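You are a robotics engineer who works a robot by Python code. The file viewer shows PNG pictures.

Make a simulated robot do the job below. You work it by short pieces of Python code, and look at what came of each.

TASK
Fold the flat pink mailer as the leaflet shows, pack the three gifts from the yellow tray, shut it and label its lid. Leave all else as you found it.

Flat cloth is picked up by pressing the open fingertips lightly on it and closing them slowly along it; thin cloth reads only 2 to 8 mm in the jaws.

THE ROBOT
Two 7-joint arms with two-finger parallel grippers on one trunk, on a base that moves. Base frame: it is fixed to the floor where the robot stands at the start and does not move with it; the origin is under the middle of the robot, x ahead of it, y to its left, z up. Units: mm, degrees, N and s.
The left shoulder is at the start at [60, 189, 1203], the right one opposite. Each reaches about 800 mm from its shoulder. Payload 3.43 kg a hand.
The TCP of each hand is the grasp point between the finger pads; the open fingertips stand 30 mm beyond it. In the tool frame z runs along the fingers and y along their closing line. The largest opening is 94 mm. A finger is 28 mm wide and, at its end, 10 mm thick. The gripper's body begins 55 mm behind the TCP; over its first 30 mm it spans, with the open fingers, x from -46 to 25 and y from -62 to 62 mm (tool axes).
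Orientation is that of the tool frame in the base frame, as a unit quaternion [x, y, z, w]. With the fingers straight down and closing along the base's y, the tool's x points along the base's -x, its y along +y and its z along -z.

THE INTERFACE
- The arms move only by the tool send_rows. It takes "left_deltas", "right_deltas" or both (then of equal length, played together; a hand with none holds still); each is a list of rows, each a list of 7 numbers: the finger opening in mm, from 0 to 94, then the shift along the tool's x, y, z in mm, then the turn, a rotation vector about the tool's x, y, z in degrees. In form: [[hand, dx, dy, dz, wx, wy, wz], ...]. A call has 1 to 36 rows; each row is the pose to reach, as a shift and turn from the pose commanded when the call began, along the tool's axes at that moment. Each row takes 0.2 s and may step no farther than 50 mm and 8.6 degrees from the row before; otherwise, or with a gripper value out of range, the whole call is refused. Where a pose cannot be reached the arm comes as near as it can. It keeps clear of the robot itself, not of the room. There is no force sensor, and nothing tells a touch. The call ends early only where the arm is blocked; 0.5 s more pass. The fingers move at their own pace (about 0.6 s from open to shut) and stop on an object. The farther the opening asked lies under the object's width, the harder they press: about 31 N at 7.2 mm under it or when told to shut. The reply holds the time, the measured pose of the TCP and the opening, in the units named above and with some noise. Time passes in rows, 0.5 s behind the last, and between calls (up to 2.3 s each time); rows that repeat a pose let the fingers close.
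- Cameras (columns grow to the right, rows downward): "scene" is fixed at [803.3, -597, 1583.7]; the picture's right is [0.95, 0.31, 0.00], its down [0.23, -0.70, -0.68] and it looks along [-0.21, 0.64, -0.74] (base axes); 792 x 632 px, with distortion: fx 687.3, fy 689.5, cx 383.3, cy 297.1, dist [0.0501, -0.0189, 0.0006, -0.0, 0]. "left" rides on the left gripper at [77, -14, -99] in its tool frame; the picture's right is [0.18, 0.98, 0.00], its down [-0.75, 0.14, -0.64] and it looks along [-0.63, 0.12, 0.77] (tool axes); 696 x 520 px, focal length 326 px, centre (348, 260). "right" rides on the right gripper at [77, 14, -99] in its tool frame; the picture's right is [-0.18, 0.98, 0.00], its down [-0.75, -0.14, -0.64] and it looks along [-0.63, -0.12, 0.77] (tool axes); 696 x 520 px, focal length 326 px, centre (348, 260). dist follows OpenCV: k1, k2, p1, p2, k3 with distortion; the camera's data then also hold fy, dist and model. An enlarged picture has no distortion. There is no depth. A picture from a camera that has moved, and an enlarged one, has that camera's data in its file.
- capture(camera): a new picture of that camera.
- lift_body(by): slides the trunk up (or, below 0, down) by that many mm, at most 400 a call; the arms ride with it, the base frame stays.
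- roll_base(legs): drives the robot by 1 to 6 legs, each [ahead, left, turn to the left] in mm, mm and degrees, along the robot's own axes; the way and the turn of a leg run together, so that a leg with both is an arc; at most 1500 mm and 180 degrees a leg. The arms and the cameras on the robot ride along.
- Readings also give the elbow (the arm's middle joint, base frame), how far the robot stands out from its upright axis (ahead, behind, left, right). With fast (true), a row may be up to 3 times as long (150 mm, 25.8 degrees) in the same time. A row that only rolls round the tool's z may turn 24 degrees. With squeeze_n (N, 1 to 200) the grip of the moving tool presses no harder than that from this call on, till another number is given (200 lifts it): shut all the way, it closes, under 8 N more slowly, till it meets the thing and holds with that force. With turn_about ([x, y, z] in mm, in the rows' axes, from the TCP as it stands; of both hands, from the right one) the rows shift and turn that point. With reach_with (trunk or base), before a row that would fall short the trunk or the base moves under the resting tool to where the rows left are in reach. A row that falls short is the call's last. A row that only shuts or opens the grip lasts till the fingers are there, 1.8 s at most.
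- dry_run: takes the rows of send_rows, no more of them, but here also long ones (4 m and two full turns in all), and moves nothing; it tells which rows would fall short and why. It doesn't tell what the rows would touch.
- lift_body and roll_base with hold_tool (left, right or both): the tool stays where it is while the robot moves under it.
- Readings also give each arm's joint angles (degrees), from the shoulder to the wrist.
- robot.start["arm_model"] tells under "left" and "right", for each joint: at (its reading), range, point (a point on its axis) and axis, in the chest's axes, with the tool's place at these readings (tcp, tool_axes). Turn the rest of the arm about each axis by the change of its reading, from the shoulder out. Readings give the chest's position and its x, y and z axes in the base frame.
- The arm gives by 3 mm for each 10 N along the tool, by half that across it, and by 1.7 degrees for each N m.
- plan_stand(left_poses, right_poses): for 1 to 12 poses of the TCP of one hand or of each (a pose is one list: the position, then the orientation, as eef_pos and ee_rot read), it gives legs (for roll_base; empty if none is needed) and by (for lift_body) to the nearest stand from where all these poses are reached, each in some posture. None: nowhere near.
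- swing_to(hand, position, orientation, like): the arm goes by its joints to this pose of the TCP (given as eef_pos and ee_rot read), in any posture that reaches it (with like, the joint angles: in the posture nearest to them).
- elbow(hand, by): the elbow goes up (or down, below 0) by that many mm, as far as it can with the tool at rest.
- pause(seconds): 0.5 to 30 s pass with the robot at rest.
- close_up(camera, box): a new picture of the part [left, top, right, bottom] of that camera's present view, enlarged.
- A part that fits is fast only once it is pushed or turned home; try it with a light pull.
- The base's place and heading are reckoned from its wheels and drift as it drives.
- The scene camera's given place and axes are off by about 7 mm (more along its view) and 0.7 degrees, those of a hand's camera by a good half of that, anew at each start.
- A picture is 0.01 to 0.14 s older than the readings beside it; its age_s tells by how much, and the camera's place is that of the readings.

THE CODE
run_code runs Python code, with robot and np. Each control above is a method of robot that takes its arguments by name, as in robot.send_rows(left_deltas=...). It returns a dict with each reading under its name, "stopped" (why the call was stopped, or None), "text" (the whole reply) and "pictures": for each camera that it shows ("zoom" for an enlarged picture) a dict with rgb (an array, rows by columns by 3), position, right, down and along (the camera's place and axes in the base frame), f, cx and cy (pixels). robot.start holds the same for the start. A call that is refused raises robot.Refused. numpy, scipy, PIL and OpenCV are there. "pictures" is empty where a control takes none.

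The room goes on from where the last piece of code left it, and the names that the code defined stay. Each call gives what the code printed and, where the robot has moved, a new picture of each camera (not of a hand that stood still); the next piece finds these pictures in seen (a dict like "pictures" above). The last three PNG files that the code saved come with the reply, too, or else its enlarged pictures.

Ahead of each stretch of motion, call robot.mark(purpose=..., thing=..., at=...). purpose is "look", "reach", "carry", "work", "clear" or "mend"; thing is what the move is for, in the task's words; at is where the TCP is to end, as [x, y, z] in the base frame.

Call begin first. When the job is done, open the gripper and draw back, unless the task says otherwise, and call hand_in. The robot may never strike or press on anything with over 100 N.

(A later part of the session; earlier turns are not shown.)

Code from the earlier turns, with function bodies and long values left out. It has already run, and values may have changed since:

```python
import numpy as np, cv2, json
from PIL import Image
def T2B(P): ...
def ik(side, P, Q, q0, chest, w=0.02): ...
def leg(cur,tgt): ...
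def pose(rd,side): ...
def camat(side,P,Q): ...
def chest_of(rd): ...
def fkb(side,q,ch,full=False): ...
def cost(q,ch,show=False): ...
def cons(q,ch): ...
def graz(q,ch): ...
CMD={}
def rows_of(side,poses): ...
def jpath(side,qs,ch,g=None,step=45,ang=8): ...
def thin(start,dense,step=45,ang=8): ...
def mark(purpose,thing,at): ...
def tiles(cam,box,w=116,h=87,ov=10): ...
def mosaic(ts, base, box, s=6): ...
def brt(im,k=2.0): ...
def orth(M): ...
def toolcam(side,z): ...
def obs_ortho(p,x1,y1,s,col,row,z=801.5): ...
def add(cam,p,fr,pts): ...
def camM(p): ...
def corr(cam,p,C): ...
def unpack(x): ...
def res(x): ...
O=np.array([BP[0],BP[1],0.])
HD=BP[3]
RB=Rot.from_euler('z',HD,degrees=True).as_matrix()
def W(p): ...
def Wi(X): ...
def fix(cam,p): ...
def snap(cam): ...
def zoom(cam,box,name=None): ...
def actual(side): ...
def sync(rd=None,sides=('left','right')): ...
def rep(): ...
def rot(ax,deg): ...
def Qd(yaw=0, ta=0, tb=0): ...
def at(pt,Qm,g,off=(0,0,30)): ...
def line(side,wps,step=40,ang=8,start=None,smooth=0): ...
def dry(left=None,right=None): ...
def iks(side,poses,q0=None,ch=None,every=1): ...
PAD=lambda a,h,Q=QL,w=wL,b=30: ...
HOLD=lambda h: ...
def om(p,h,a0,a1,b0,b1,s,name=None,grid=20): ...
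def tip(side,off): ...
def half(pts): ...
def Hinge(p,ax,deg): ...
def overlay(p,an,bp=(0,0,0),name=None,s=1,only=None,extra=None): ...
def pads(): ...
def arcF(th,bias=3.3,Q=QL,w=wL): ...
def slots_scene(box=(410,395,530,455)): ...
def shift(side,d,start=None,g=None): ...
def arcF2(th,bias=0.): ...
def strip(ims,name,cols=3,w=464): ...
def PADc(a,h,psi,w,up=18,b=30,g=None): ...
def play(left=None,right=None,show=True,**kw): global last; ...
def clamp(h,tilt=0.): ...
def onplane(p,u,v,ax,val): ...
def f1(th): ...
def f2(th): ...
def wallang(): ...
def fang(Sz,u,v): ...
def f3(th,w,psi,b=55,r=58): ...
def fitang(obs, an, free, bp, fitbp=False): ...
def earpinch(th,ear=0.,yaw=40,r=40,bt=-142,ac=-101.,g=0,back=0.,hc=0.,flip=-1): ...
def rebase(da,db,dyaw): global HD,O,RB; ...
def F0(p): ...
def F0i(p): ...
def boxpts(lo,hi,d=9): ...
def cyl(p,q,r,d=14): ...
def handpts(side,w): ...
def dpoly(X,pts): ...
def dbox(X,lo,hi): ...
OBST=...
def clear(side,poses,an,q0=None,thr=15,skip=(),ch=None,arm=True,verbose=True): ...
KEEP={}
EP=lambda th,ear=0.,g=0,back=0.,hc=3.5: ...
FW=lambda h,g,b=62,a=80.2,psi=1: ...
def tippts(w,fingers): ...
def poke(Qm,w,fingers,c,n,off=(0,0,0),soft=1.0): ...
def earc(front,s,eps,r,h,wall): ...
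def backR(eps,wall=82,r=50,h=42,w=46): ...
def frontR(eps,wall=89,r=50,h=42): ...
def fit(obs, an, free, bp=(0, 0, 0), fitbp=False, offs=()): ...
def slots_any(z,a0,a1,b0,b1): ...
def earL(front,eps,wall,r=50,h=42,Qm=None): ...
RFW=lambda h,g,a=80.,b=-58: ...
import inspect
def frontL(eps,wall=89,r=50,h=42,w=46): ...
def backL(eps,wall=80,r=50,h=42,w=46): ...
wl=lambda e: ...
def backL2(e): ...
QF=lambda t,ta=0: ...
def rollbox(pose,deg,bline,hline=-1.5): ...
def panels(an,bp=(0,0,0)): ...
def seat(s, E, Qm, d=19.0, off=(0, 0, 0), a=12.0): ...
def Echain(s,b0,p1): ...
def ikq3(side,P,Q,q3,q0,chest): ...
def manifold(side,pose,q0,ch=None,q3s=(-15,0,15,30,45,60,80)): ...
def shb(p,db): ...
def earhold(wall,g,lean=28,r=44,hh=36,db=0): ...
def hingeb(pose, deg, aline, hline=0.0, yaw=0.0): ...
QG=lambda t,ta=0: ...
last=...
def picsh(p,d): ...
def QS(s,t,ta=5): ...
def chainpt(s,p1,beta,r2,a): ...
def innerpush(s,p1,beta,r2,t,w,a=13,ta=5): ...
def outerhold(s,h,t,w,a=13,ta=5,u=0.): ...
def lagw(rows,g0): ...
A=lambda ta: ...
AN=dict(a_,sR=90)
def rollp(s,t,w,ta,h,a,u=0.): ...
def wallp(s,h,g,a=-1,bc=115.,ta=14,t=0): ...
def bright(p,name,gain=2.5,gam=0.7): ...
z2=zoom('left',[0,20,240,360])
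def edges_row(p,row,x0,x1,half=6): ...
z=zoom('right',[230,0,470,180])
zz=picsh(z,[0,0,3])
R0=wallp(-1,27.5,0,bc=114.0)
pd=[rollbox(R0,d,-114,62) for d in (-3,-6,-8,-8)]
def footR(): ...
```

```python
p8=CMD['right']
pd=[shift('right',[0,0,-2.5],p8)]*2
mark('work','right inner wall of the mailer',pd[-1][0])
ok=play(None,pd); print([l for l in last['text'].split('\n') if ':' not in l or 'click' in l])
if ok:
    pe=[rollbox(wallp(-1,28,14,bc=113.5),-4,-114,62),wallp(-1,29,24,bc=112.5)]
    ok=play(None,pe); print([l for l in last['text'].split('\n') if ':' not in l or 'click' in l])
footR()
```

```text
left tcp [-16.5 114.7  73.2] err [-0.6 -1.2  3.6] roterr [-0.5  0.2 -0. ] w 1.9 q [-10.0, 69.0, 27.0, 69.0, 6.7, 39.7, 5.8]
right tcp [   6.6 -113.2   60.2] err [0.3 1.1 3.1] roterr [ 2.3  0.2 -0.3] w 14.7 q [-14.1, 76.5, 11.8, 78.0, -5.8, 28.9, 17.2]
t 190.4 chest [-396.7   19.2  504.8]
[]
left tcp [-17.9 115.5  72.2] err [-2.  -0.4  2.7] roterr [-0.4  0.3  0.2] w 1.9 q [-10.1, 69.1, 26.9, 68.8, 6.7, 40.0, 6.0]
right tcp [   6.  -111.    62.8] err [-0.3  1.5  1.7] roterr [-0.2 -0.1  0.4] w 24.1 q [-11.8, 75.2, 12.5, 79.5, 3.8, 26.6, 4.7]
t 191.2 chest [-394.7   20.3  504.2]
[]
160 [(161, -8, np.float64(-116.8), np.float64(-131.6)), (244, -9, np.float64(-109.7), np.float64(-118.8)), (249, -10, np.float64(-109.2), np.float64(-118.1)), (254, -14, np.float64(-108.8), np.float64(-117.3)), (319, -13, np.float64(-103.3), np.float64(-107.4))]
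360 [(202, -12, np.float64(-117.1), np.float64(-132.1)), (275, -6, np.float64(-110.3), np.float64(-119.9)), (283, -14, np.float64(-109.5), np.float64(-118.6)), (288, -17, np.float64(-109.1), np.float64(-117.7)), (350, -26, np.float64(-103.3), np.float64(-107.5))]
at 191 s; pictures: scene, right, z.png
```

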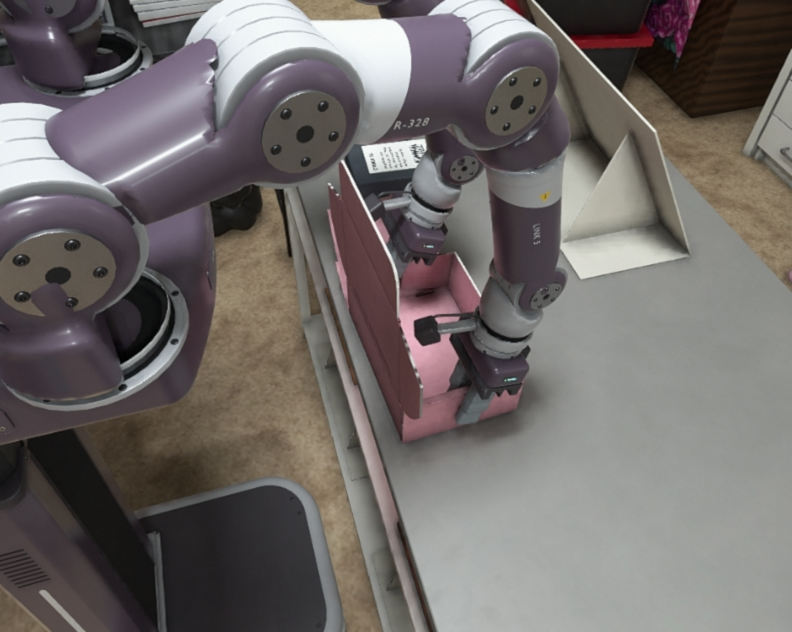

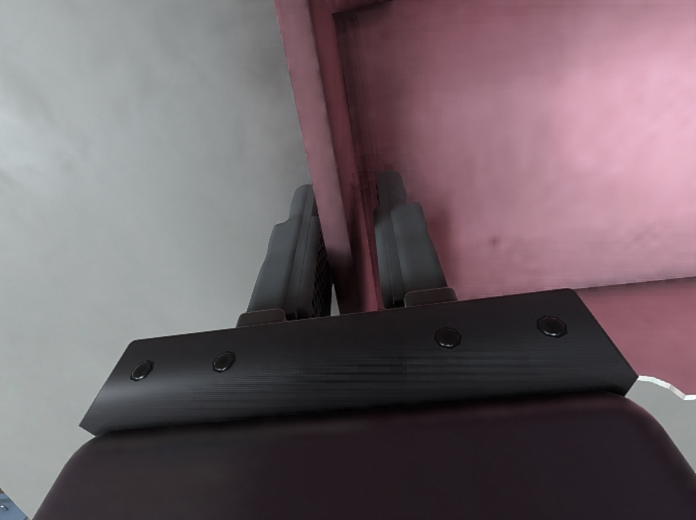

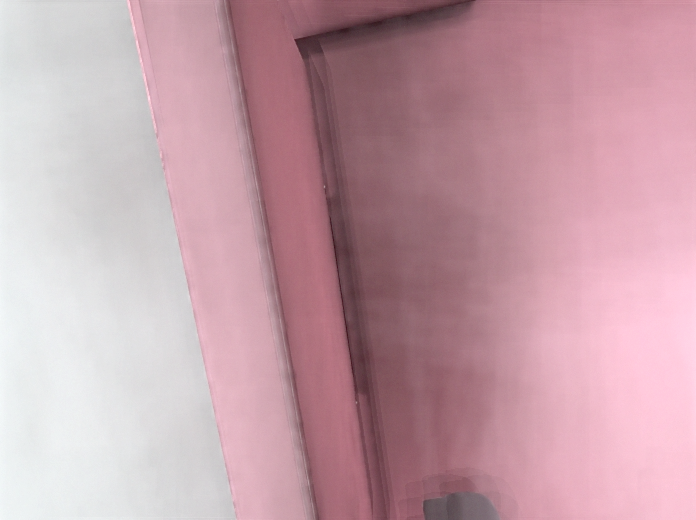

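```python
AN.update(sR=90,kR=90,iR=90,f=86,b=85,beL=84,feL=84,sL=39,kL=11,iL=0)
s=1
Rg=wallp(-1,28.5,0,bc=113)
pr=[wallp(-1,29,16,bc=113),Rg,Rg,shift('right',[0,0,-1.5],Rg)]
L0=CMD['left']
aL=lambda ta:14+1.4*ta
pre=innerpush(1,39,11,52,43,0,aL(2),2); pre=shift('left',[0,5,-3],pre)
print(Wi(pre[0]+pre[1]@[0,0,30]))
lo=(L0[0]+RB@np.array([-1,0,3.]),L0[1],20.)
wps=[at([-12,118,108],Qd(0,18,4),20),at([6,190,140],Qd(0,8,24),6),at([14,252,128],QS(1,40,3),0),at([15,250,104],QS(1,43,2),0),pre]
pa=[L0]*2+[lo]+line('left',wps,start=lo,step=38,ang=8,smooth=18)
qs=clear('left',pa,AN,thr=20)
for p,q in zip(pa,qs): print(Wi(p[0]+p[1]@[0,0,30]),round(p[2]),q)
dry(pa,pr)
```

```text
[ 16.5 227.2  79.6]
left 11 rows; near: {('fing', 'feL'): (9.7, 0), ('fing', 'beL'): (-1.3, 1), ('fing', 'sL'): (17.8, 2), ('fing', 'iL'): (1.6, 10), ('body', 'disp'): (16.8, 10), ('body', 'label'): (13.8, 10)} ('q end', array([ 30.7,  68.8,  29. ,  69.2,  49.5,  50.7, -73.2]), 'max dq', array([ 8.5, 13.4, 12. ,  7.2, 10.6,  7.9, 18.3]))
[-28.4 116.8  42.3] 0 [-10.3  69.8  26.8  68.3   6.2  39.8   6.5]
[-28.4 116.8  42.3] 0 [-10.3  69.8  26.8  68.3   6.2  39.8   6.5]
[-29.4 116.8  45.3] 20 [-10.3  69.   27.   69.    6.3  39.7   6.5]
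[-19.4 117.5  81.4] 20 [-8.6 59.6 29.5 76.2  9.8 35.4  1.9]
[-10.  127.3 110.7] 18 [-4.6 51.6 32.1 81.7 16.  31.8 -7.8]
[ -3.5 151.9 122.5] 13 [  3.3  46.6  36.6  82.7  26.6  30.6 -26.1]
[  2.9 177.6 134.1] 8 [ 11.6  43.4  40.4  81.6  35.6  33.2 -42.9]
[  8.  205.2 136.8] 5 [ 20.1  44.5  41.8  78.1  40.9  38.9 -55.7]
[ 11.8 234.6 131.1] 2 [ 28.2  50.3  40.5  72.3  42.5  46.9 -63.9]
[ 14.8 248.7 110.1] 0 [ 33.2  63.6  28.4  72.8  45.6  52.  -71.3]
[ 16.5 227.2  79.6] 0 [ 30.7  68.8  29.   69.2  49.5  50.7 -73.2]
11 rows: every row is in reach
at 191 s; pictures: scene
```

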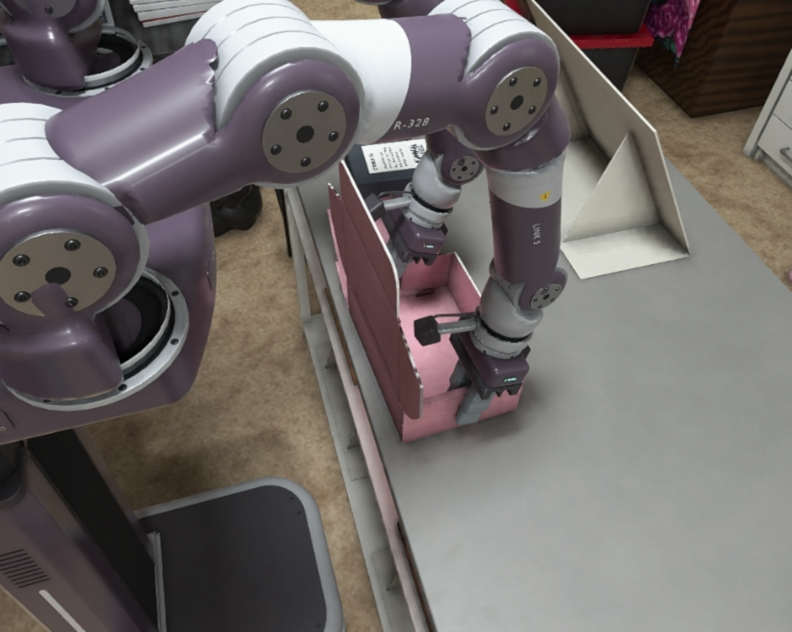

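```python
pl_=snap('left'); l2_=picsh(pl_,[0,0,2.0]); overlay(l2_,dict(AN,b=90,beL=90),name='l.png',s=2)
print(panels(AN)['iL'][[1,10]])
```

```text
[[ 73.2 227.8 108.3]
 [-73.2 227.8 108.3]]
at 191 s; pictures: l.png
```

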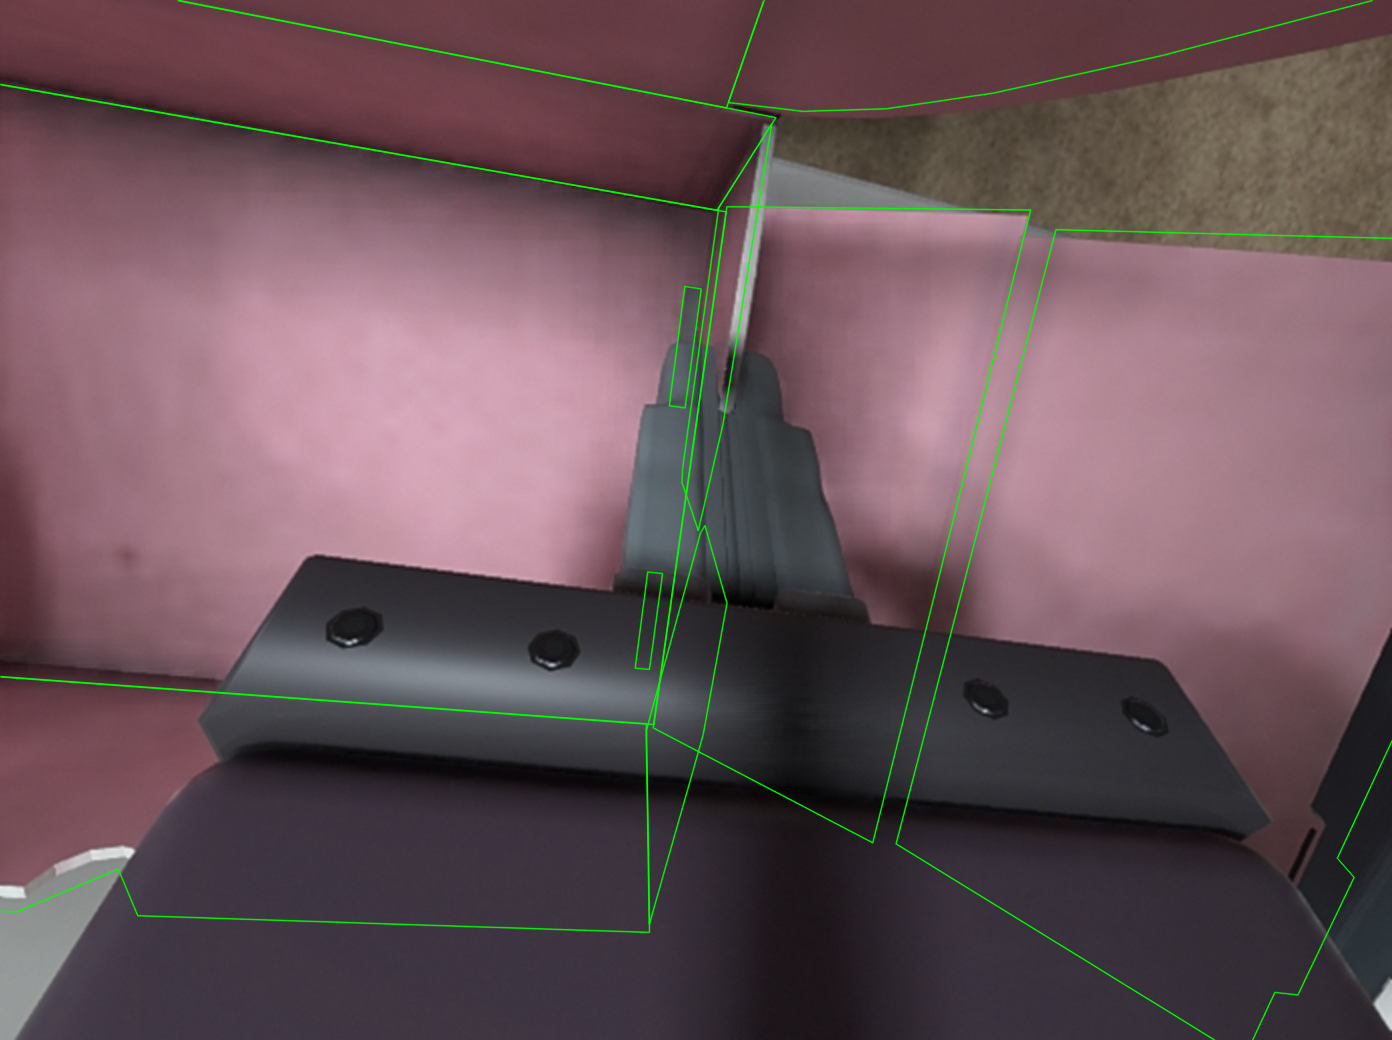

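```python
obs=[(l2_,'sL',2,514,108),(l2_,'iL',5,656,403),(l2_,'iL',4,663,412),(l2_,'base',3,359,105)]
a_,_,_=fit(obs,dict(AN,b=90),['sL','kL'])
E=panels(a_)['iL'][1]; print(E)
AN.update(sL=a_['sL'],kL=a_['kL'])
pre=innerpush(1,AN['sL'],AN['kL'],55,36,0,aL(2),2); pre=shift('left',[0,4,-3],pre)
print(Wi(pre[0]+pre[1]@[0,0,30]))
wps=[at([-12,118,106],Qd(0,18,4),20),at([6,190,128],Qd(0,9,20),6),at([14,E[1]+22,E[2]+22],QS(1,32,3),0),at([16,E[1]+22,E[2]-8],QS(1,36,2),0),pre]
pa=[L0]*2+[lo]+line('left',wps,start=lo,step=32,ang=8,smooth=12)
phB=[innerpush(1,45,24,55,38,4,aL(2),2),innerpush(1,55,34,53,41,36,aL(3),3),innerpush(1,65,42,52,43,58,aL(4),4),innerpush(1,78,50,53,43,68,aL(5)),outerhold(1,62,43,70,aL(5),u=1.5)]
pb=lagw(line('left',phB,start=pa[-1],step=18,smooth=9),0.)
qs=clear('left',pa,AN,thr=20); qs2=clear('left',pb,AN,q0=qs[-1],thr=20,skip=('sL','iL'))
for p,q in zip(pa+pb,qs+qs2): print(Wi(p[0]+p[1]@[0,-p[2]/2-5,30]),Wi(p[0]+p[1]@[0,p[2]/2+5,30]),round(p[2]),q)
dry(pa+pb,pr)
```

```text
{'f': 86, 'feR': 90, 'feL': 84, 'b': 90, 'beR': 90, 'beL': 84, 'lid': -4, 'roll': 0, 'sL': 30.4, 'sR': 90, 'kL': 14.9, 'iL': 0, 'kR': 90, 'iR': 90} bp [] offs [] 
  res [ 1.   1.6  0.4  0.2  0.5 -0.4  2.2  0.3]
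[ 73.2 239.   94.6]
[ 17.2 239.5  69.1]
left 12 rows; near: {('fing', 'feL'): (9.7, 0), ('fing', 'beL'): (-1.3, 1), ('fing', 'iL'): (-1.0, 11), ('body', 'disp'): (18.6, 11), ('body', 'label'): (15.6, 11)} ('q end', array([ 29.4,  62.4,  39.9,  62.9,  46.3,  45.1, -68.7]), 'max dq', array([ 7.6,  7.9,  3.7,  6.5,  8.6,  5.1, 15.8]))
left 10 rows; near: {('fing', 'feL'): (-1.3, 9), ('fing', 'beL'): (10.8, 8)} ('q end', array([ 11.2,  58.2,  45. ,  66.2,  64.6,  47. , -70.4]), 'max dq', array([2.6, 2.8, 1.2, 2.2, 2.6, 2.5, 0.5]))
[-28.6 111.8  42.2] [-28.3 121.8  42.4] 0 [-10.3  69.8  26.8  68.3   6.2  39.8   6.5]
[-28.6 111.8  42.2] [-28.3 121.8  42.4] 0 [-10.3  69.8  26.8  68.3   6.2  39.8   6.5]
[-29.8 101.8  45. ] [-29.  131.8  45.6] 20 [-10.3  69.   27.   69.    6.3  39.7   6.5]
[-21.3 102.4  74.8] [-20.9 132.4  74.1] 20 [-8.9 61.3 29.1 74.9  9.2 36.   2.7]
[-12.5 105.6 104. ] [-12.5 135.5 101.9] 20 [-6.9 54.  30.9 80.2 12.7 32.9 -2.2]
[ -5.3 132.4 115.9] [ -5.4 156.9 111.7] 15 [  0.1  49.3  34.6  82.2  21.2  30.2 -17.7]
[  1.3 161.4 124.6] [  1.2 180.4 119.2] 10 [  7.6  46.   38.2  81.8  29.7  30.5 -33.5]
[  6.9 190.8 129.3] [  6.9 205.1 123.7] 5 [ 15.2  44.8  40.7  79.8  35.9  33.3 -46.8]
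[ 10.1 220.  124.9] [ 10.  231.6 119.2] 3 [ 22.1  47.   41.3  76.2  38.9  37.2 -55.8]
[ 13.2 248.9 119.8] [ 13.2 258.  114.4] 1 [ 28.7  50.8  40.5  71.9  40.3  42.2 -62.6]
[ 15.7 255.6  94.2] [ 15.7 263.7  88.4] 0 [ 31.8  58.7  39.2  65.4  42.7  46.3 -67.2]
[ 17.2 235.5  72. ] [ 17.2 243.6  66.1] 0 [ 29.4  62.4  39.9  62.9  46.3  45.1 -68.7]
[ 16.7 222.7  84. ] [ 16.7 230.7  78. ] 0 [ 28.   59.4  41.2  65.2  48.2  45.  -69.3]
[ 16.2 209.3  96.4] [ 16.2 218.4  89.4] 1 [ 26.6  56.6  42.3  67.4  50.1  45.1 -69.9]
[ 15.6 193.9 106.2] [ 15.6 203.9  98.2] 3 [ 25.1  54.8  43.2  68.8  52.   45.8 -70.3]
[ 14.8 172.7 110.8] [ 14.8 188.9  96.6] 12 [ 23.5  56.   43.   68.1  53.5  48.3 -70.4]
[ 14.2 144.6 119.5] [ 14.2 181.8  84.7] 41 [ 21.5  57.   43.1  67.5  55.3  49.4 -70.5]
[ 13.9 121.2 123.6] [ 13.9 171.1  77.1] 58 [ 18.9  56.9  43.6  67.6  57.3  48.8 -70.3]
[ 13.9 102.4 123. ] [ 13.9 156.   73. ] 63 [ 16.3  57.   44.1  67.5  59.4  48.2 -70.1]
[ 14.8  84.1 120.2] [ 14.8 141.2  66.9] 68 [ 13.8  57.5  44.6  66.9  62.   47.6 -70.3]
[ 15.7  67.3 115.7] [ 15.7 125.1  61.8] 69 [ 11.2  58.2  45.   66.2  64.6  47.  -70.4]
[ 15.7  67.  116. ] [ 15.7 125.5  61.4] 70 [ 11.2  58.2  45.   66.2  64.6  47.  -70.4]
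22 rows: every row is in reach
at 191 s; pictures: scene
```

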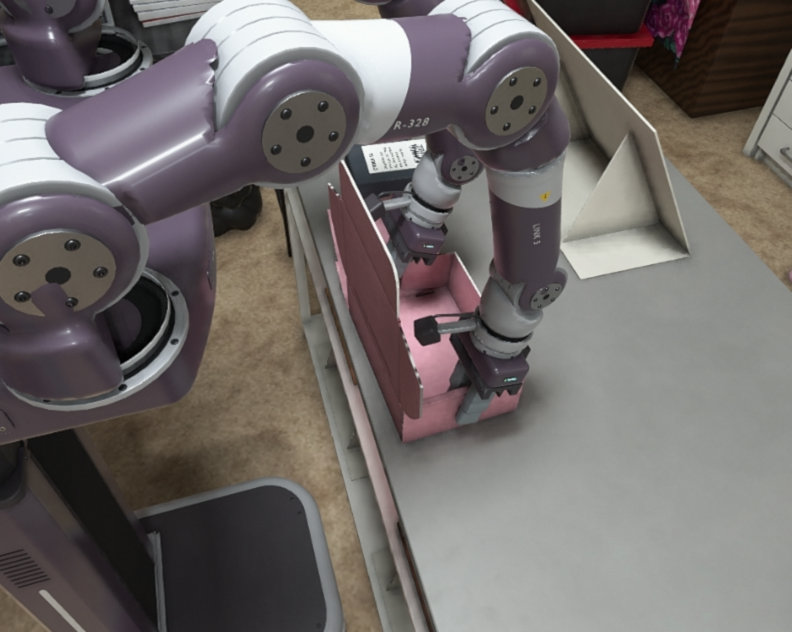

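```python
mark('reach','left side wall of the mailer',pa[-1][0])
ok=play(pa,pr)
pl_=snap('left'); l2_=picsh(pl_,[0,0,2.0]); overlay(l2_,AN,name='l.png')
```

```text
left tcp [ 17.9 256.9  93.9] err [-0.3 -0.3  0.6] roterr [-0.3  0.1  0.3] w 0.0 q [29.5, 62.2, 39.4, 63.6, 46.6, 45.1, -68.7]
right tcp [   5.6 -111.5   61.6] err [-0.7  1.5  2.5] roterr [-0.  -0.1 -0. ] w 13.2 q [-11.5, 75.3, 12.5, 79.4, 4.6, 26.6, 4.0]
t 195.4 chest [-396.1   21.5  506. ]
at 195 s; pictures: scene, right, left, l.png
```

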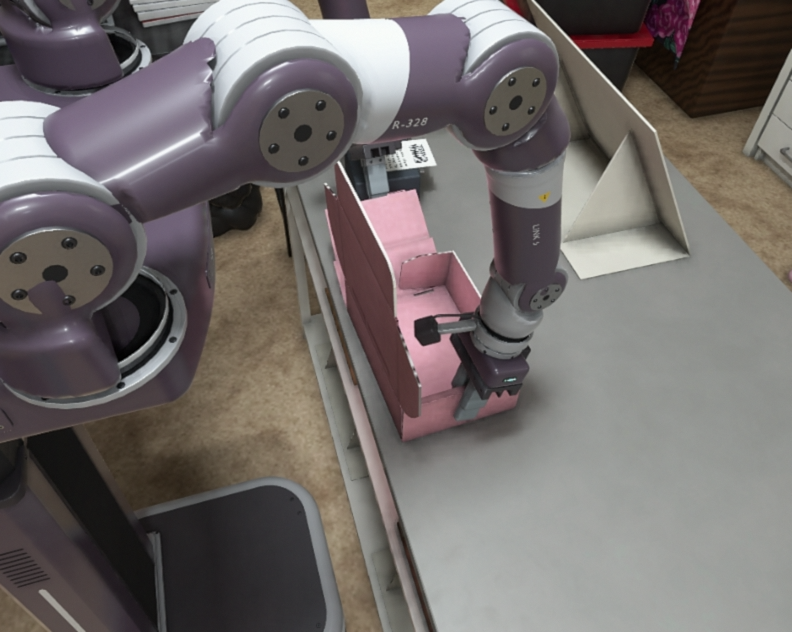

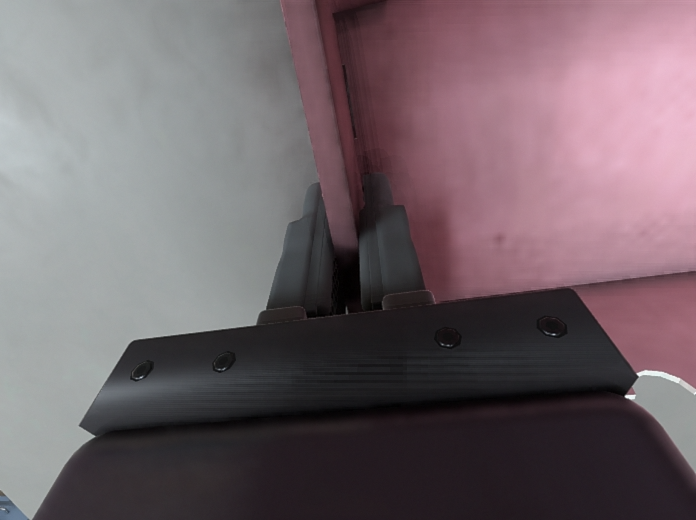

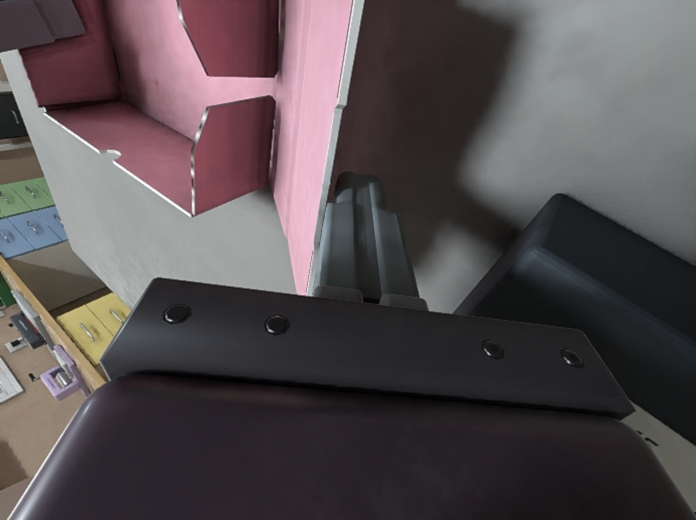

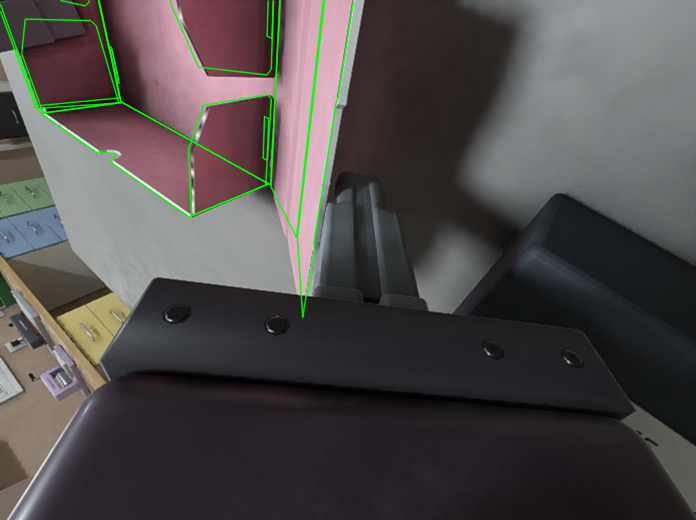

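```python
pb=line('left',phB,step=18,smooth=9)
tab=[(38,68,7,62,0),(31,64,8,62,0),(24,59,8,61,0),(18,54,8,58,0),(13,48,8,51,0),(9,43,8,42,0),(5,40,8,33,0.5),(1,36,8,24,2)]
pc=line('left',[rollp(1,t,w,ta,h,15,u) for t,w,ta,h,u in tab],start=pb[-1],step=12,ang=5)
pbc=lagw(pb+pc,0.)
qs=clear('left',pbc,dict(AN,b=89),thr=20,skip=('sL','iL','feL','beL'))
mark('work','left side wall and inner wall of the mailer',pbc[-1][0])
ok=play(pbc,None)
AN.update(sL=90,kL=75,iL=75,feL=90,beL=90,b=88,f=88)
pl_=snap('left'); l2_=picsh(pl_,[0,0,2.0]); overlay(l2_,AN,name='l.png')
```

```text
left 19 rows; near: {('cam', 'dL'): (15.5, 8), ('cam', 'lid'): (18.7, 18)} ('q end', array([-11.5,  69.4,  24.1,  76.1,   9.7,  18.2,   5.3]), 'max dq', array([ 2.7,  3.7,  3.8,  2.2, 13.3,  4.3, 15.4]))
left tcp [ 16.3 101.3  59.5] err [-2.9 -2.7  3.5] roterr [0.2 0.  0.1] w 37.2 q [-11.6, 68.9, 22.5, 78.8, 9.8, 17.7, 5.4]
right tcp [   4.3 -114.5   62.3] err [-2.  -1.5  3.2] roterr [-0.2 -0.  -0.1] w 13.2 q [-11.3, 75.4, 12.5, 79.3, 4.0, 26.7, 4.4]
t 199.4 chest [-398.3   20.7  504.5]
at 199 s; pictures: scene, left, l.png
```

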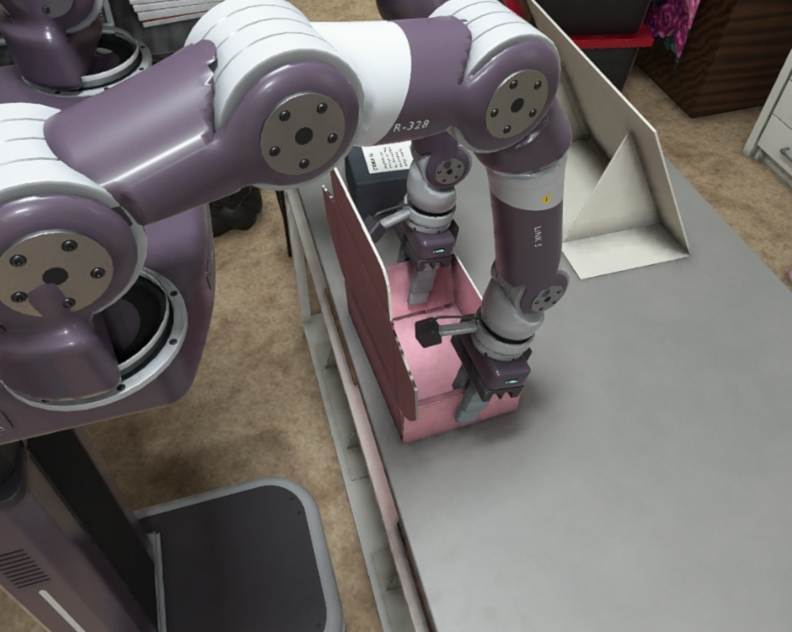

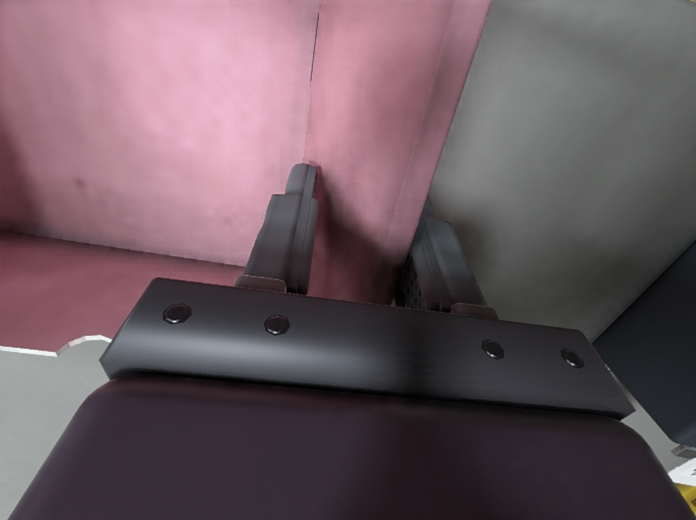

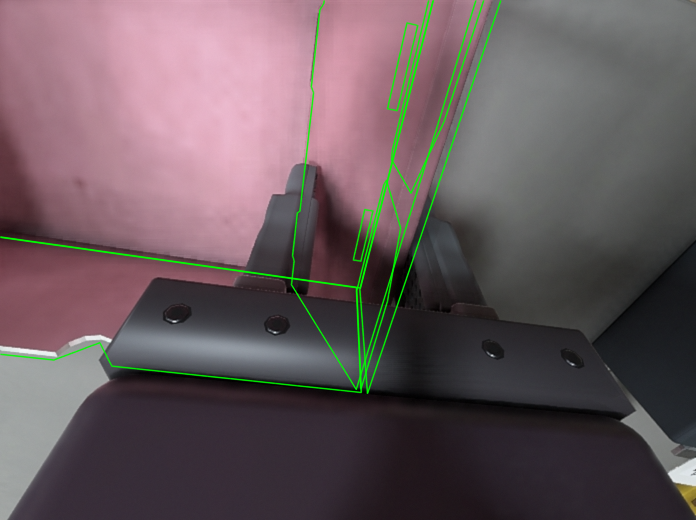

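```python
wl_=lambda h,g,bc,d:rollbox(wallp(1,h,g,a=15,bc=bc,ta=8),d,114,62)
pd=[wl_(25,34,108,0),wl_(26,26,111.5,1.5),wl_(27,17,113.5,4),wl_(27,0,114,6.5),wl_(26.5,0,114,8),wl_(26,0,114,8)]
mark('work','left inner wall of the mailer',pd[-1][0])
ok=play(pd,None); print([l for l in last['text'].split('\n') if ':' not in l or 'click' in l])
z=zoom('left',[260,0,500,180]); bright(z,'z.png',1.3)
zs=zoom('scene',[360,230,500,341]); bright(zs,'zs.png',1.2)
```

```text
left tcp [ 17.3 114.4  60.6] err [-1.9 -0.2  2.8] roterr [-2.1 -0.  -0.1] w 14.9 q [-13.3, 69.5, 21.6, 78.4, -9.9, 20.2, 26.6]
right tcp [   5.3 -115.4   61.9] err [-1.  -2.4  2.8] roterr [-0.1  0.1 -0.2] w 13.2 q [-11.3, 75.6, 12.3, 78.9, 4.1, 27.0, 4.4]
t 201.3 chest [-397.8   19.8  503.7]
[]
at 201 s; pictures: scene, left, z.png, zs.png
```

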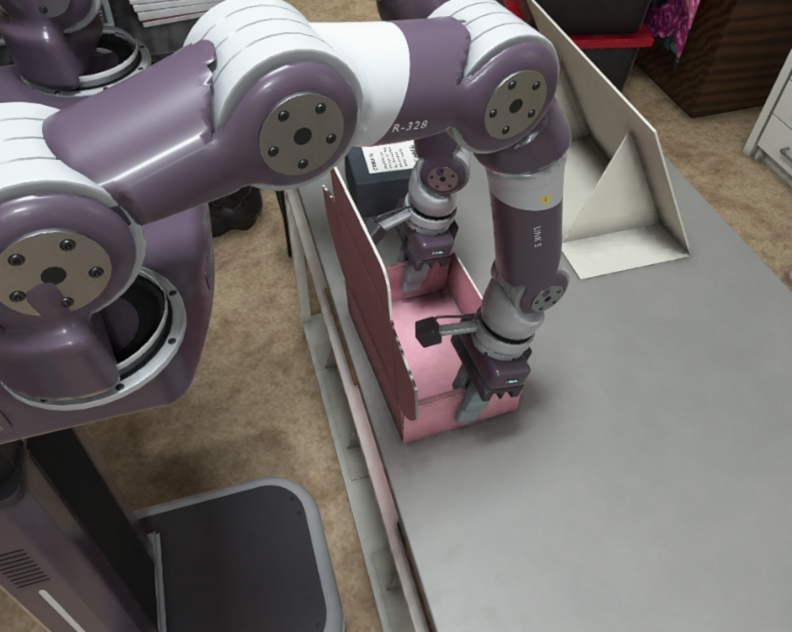

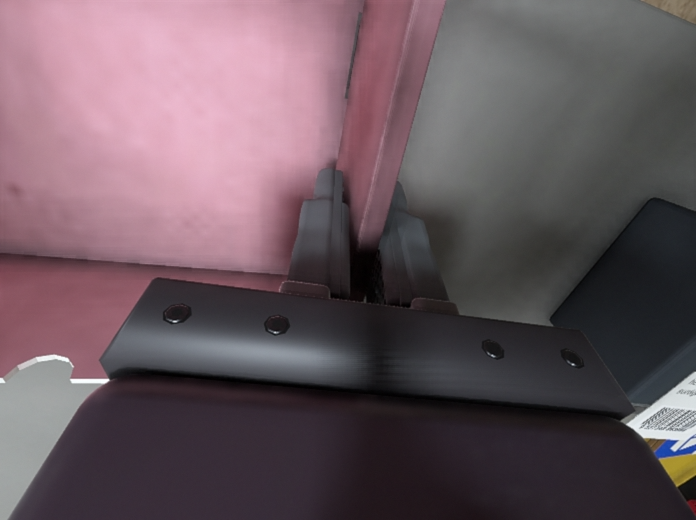

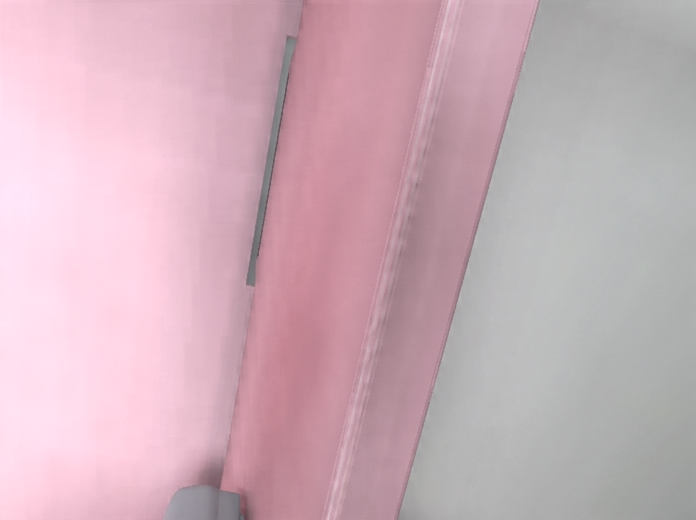

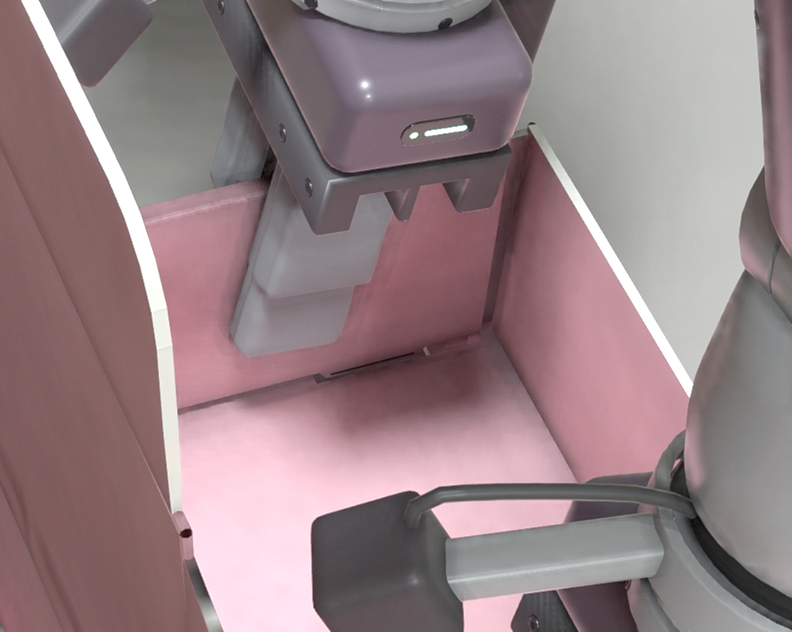

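```python
AN.update(kL=90,iL=90)
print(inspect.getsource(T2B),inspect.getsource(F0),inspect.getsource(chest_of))
print(O,HD)
G={k:Wi(T2B(np.array([u,v,820.]))) for k,(u,v) in dict(tin=(886,194),coast=(778,229),badge=(690,235)).items()}; print(G)
for n,b in OBST.items():
    lo_,hi_=np.array(b[0],float),np.array(b[1],float); print(n,[np.round(F0i(np.array([x,y,0.]))[:2]) for x in (lo_[0],hi_[0]) for y in (lo_[1],hi_[1])])
pts=fkb('left',np.array(last['left_joint angles']),chest_of(last),True)[2]; print(Wi(np.array(pts)))
print({k:type(v) for k,v in KEEP.items()})
Image.fromarray(KEEP['trayS']['rgb']).save('a.png'); Image.fromarray(KEEP['labS']['rgb']).save('b.png'); Image.fromarray(KEEP['labL']['rgb']).save('c.png')
```

```text
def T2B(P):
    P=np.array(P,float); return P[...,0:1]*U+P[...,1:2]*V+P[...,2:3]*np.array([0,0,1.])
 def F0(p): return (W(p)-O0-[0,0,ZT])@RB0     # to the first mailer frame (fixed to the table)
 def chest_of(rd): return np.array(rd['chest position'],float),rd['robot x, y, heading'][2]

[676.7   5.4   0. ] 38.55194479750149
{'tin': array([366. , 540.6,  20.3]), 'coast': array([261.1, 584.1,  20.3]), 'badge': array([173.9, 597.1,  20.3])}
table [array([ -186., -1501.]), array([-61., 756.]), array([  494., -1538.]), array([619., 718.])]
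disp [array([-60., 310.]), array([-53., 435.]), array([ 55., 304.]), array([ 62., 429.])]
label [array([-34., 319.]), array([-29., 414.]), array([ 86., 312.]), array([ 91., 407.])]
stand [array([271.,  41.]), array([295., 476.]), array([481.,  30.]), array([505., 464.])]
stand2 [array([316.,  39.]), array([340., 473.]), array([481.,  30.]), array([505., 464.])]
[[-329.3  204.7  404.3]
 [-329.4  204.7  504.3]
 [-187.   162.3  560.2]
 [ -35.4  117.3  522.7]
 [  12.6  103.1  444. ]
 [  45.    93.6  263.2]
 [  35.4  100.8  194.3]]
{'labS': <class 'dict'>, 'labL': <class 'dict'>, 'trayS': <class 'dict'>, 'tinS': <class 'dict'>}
at 201 s; pictures: a.png, b.png, c.png
```

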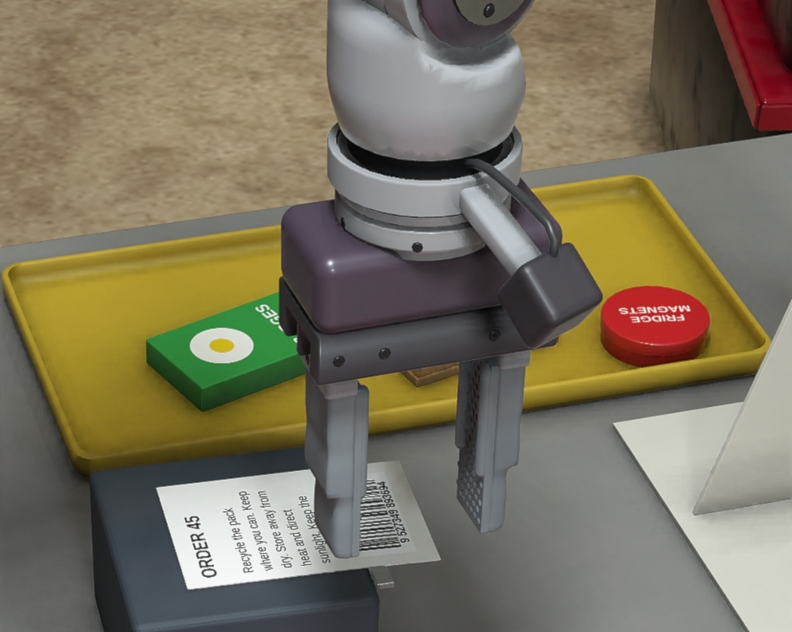

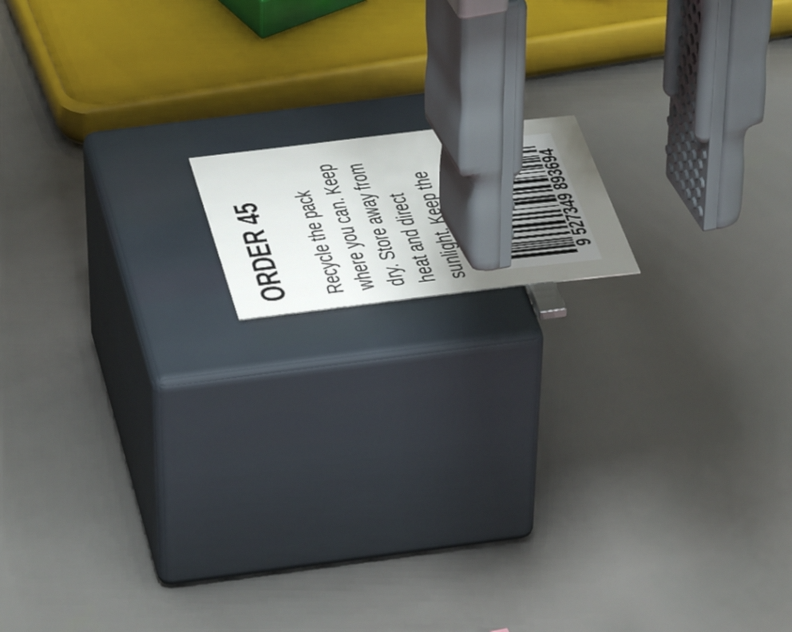

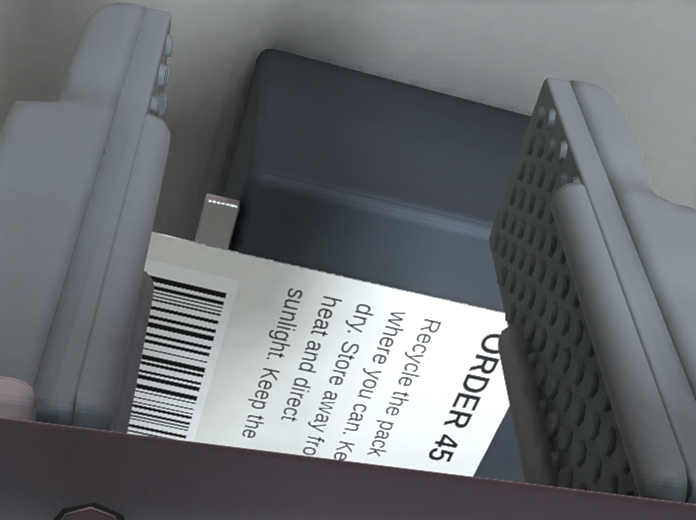

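```python
p8=CMD['left']
pd=[shift('left',[0,0,-3.5],p8)]*2
mark('work','left inner wall of the mailer',pd[-1][0])
ok=play(pd,None); zs1=zoom('scene',[390,270,460,326])
if ok:
    Lv=wl_(28,0,114.5,0); Rv=shift('right',[0,0,1.5])
    D=np.array([7,130,0.]); n=7; ts=(1-np.cos(np.pi*np.arange(1,n+1)/n))/2
    pl=[wl_(26,0,114.3,4),Lv]+[shift('left',D*t,Lv) for t in ts]
    pr=[Rv]*2+[shift('right',D*t,Rv) for t in ts]
    clear('left',pl,{},thr=25,skip=('sL','iL','base','f','b','feL','beL','lid','dL'))
    mark('carry','mailer, nearer to the tray',pl[-1][0])
    ok=play(pl,pr)
    if ok: rebase(7,130,0)
bright(zs1,'zs.png',1.1)
pl_=snap('left'); overlay(picsh(pl_,[0,0,2.0]),AN,name='l.png')
```

```text
left tcp [ 17.9 113.   61.2] err [-1.3 -1.6  6.9] roterr [-2.   0.1  0. ] w 15.0 q [-13.4, 69.7, 21.4, 78.0, -9.8, 20.6, 26.6]
right tcp [   5.3 -115.3   61.9] err [-1.  -2.3  2.8] roterr [-0.1  0.1 -0.2] w 13.2 q [-11.3, 75.8, 12.3, 78.7, 4.1, 27.2, 4.4]
t 201.8 chest [-399.1   20.7  505.7]
left 9 rows; near: {} ('q end', array([ 9. , 69.3, 22.7, 78. , -2.6, 18.1, -3.2]), 'max dq', array([ 4.3,  1.3,  1.4,  0.5, 10.9,  1.5, 12.8]))
left tcp [ 23.1 242.1  60.7] err [-3.1 -2.4  1. ] roterr [-0.1 -0.1  0.2] w 12.7 q [9.0, 68.0, 23.1, 80.2, -2.7, 16.6, -2.9]
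right tcp [13.2 14.4 61.2] err [-0.1 -2.6  0.6] roterr [-0.2  0.6  0. ] w 13.2 q [-27.5, 81.6, 7.7, 67.9, 9.6, 36.5, 15.8]
t 204.0 chest [-397.    21.3  504.3]
at 204 s; pictures: scene, right, left, zs.png, l.png
```

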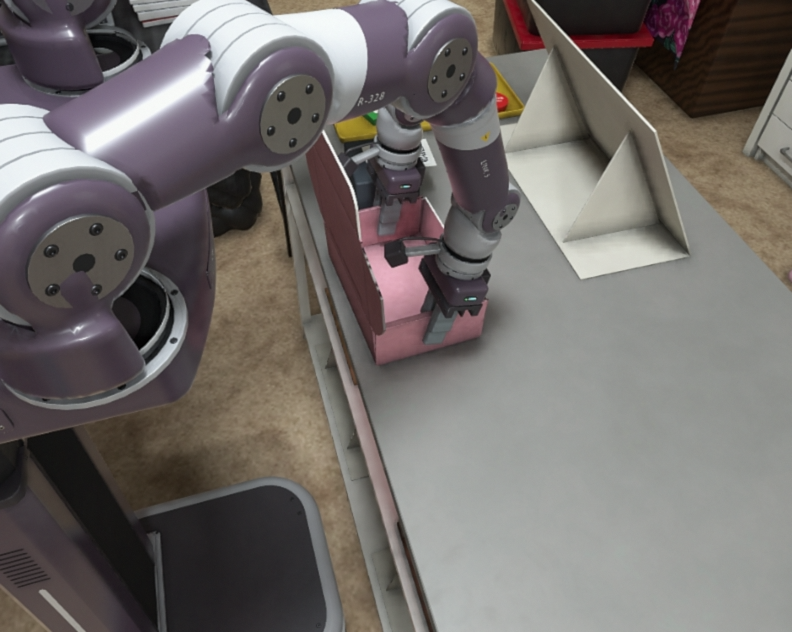

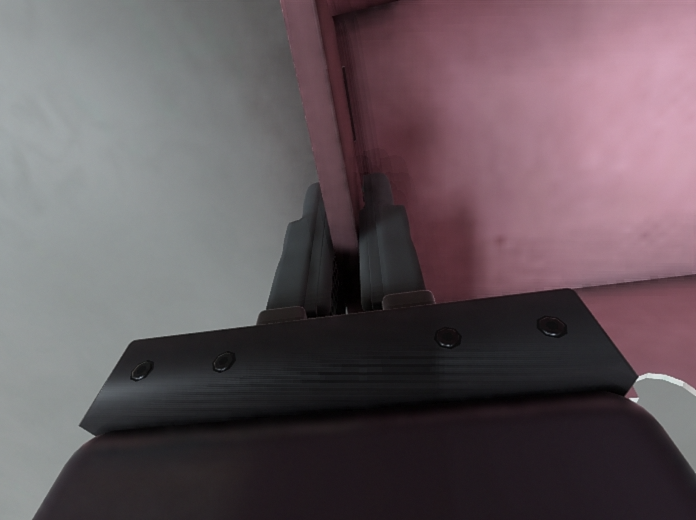

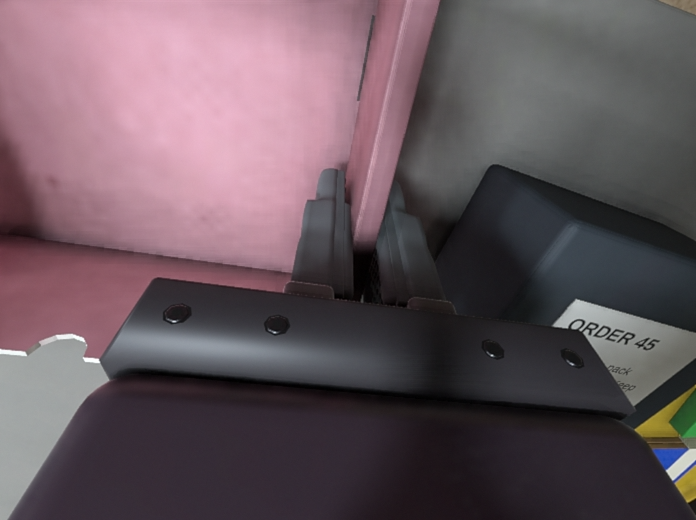

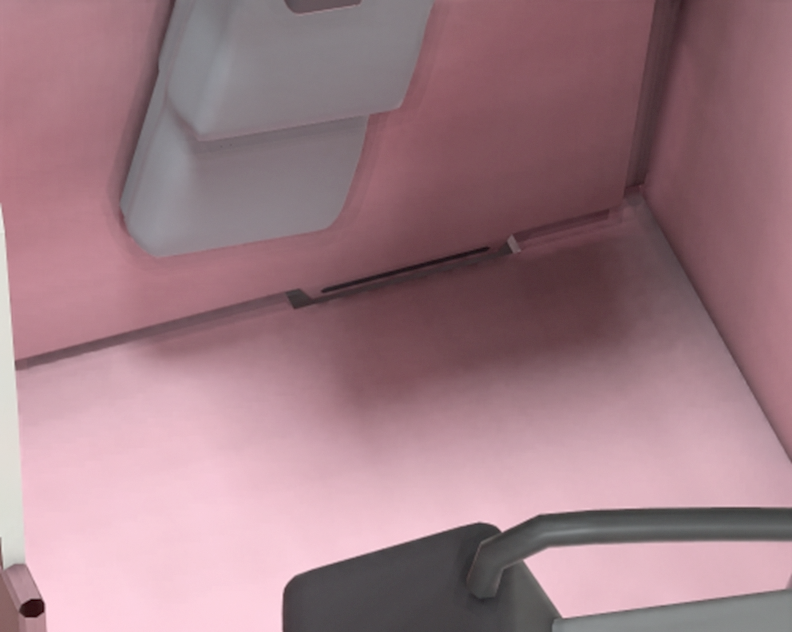

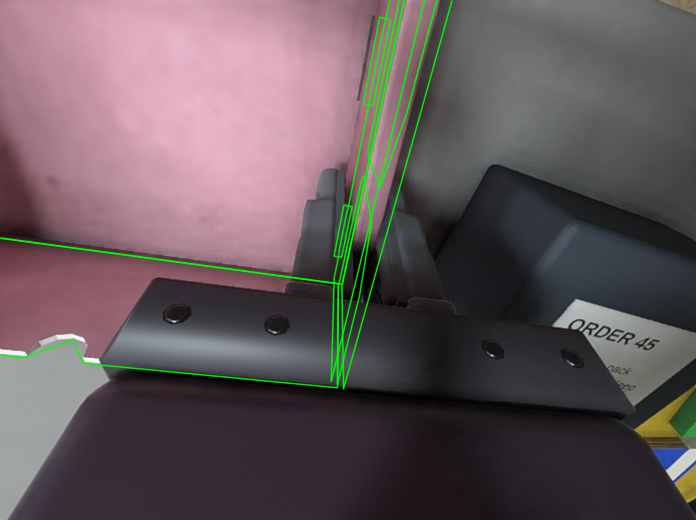

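```python
def topress(s,bc,a0,ta0,h0):
    P=lambda h,g,b=bc,a=15,ta=5:wallp(s,h,g,a=a,bc=b,ta=ta)
    r=[P(h0+1,24,a=a0,ta=ta0)]
    r+=[P(h0+30,24,a=(a0+15)/2,ta=(ta0+5)/2),P(88,24),P(90,22),P(88,0,bc-1.5),P(82,0,bc-1.5),P(76,0,bc-1.5),P(73.5,0,bc-1.5)]
    return r
pl=topress(1,114.5,15,8,28); pr=topress(-1,113,-1,14,28.5)
clear('left',pl,AN,thr=12); clear('right',pr,AN,thr=12)
mark('work','tops of the side walls of the mailer',pl[-1][0])
ok=play(pl,pr); print([l for l in last['text'].split('\n') if ':' not in l or 'click' in l])
zs=zoom('scene',[340,180,480,291]); bright(zs,'zs.png',1.1)
```

```text
left 8 rows; near: {('fing', 'feL'): (3.3, 7), ('fing', 'beL'): (11.5, 0), ('fing', 'sL'): (-1.5, 7), ('fing', 'iL'): (-0.4, 7)} ('q end', array([ 8.9, 58.9, 24.5, 88. , -2.1, 13.8, -3.6]), 'max dq', array([0.2, 6.3, 1.1, 5.5, 0.4, 1.9, 0.4]))
right 8 rows; near: {('fing', 'feR'): (3.7, 7), ('fing', 'beR'): (8.0, 0), ('fing', 'sR'): (-0.0, 7), ('fing', 'iR'): (-1.1, 7)} ('q end', array([-29. ,  69.5,  10.9,  79.7,   5.3,  24.5,  20.8]), 'max dq', array([0.6, 7.7, 1.9, 7.4, 2.9, 6. , 3.1]))
left tcp [ 15.8 114.7 107.5] err [-1.9  1.7  2.2] roterr [-0.1  0.1  0.1] w 12.7 q [9.3, 57.6, 25.3, 88.7, -2.1, 13.3, -3.8]
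right tcp [  13.9 -114.1  107.2] err [-3.7 -2.6  0.9] roterr [-0.4  0.   0.1] w 13.2 q [-29.1, 68.4, 12.2, 80.4, 4.7, 23.7, 21.5]
t 206.1 chest [-403.8 -109.3  503.6]
[]
at 206 s; pictures: scene, right, left, zs.png
```

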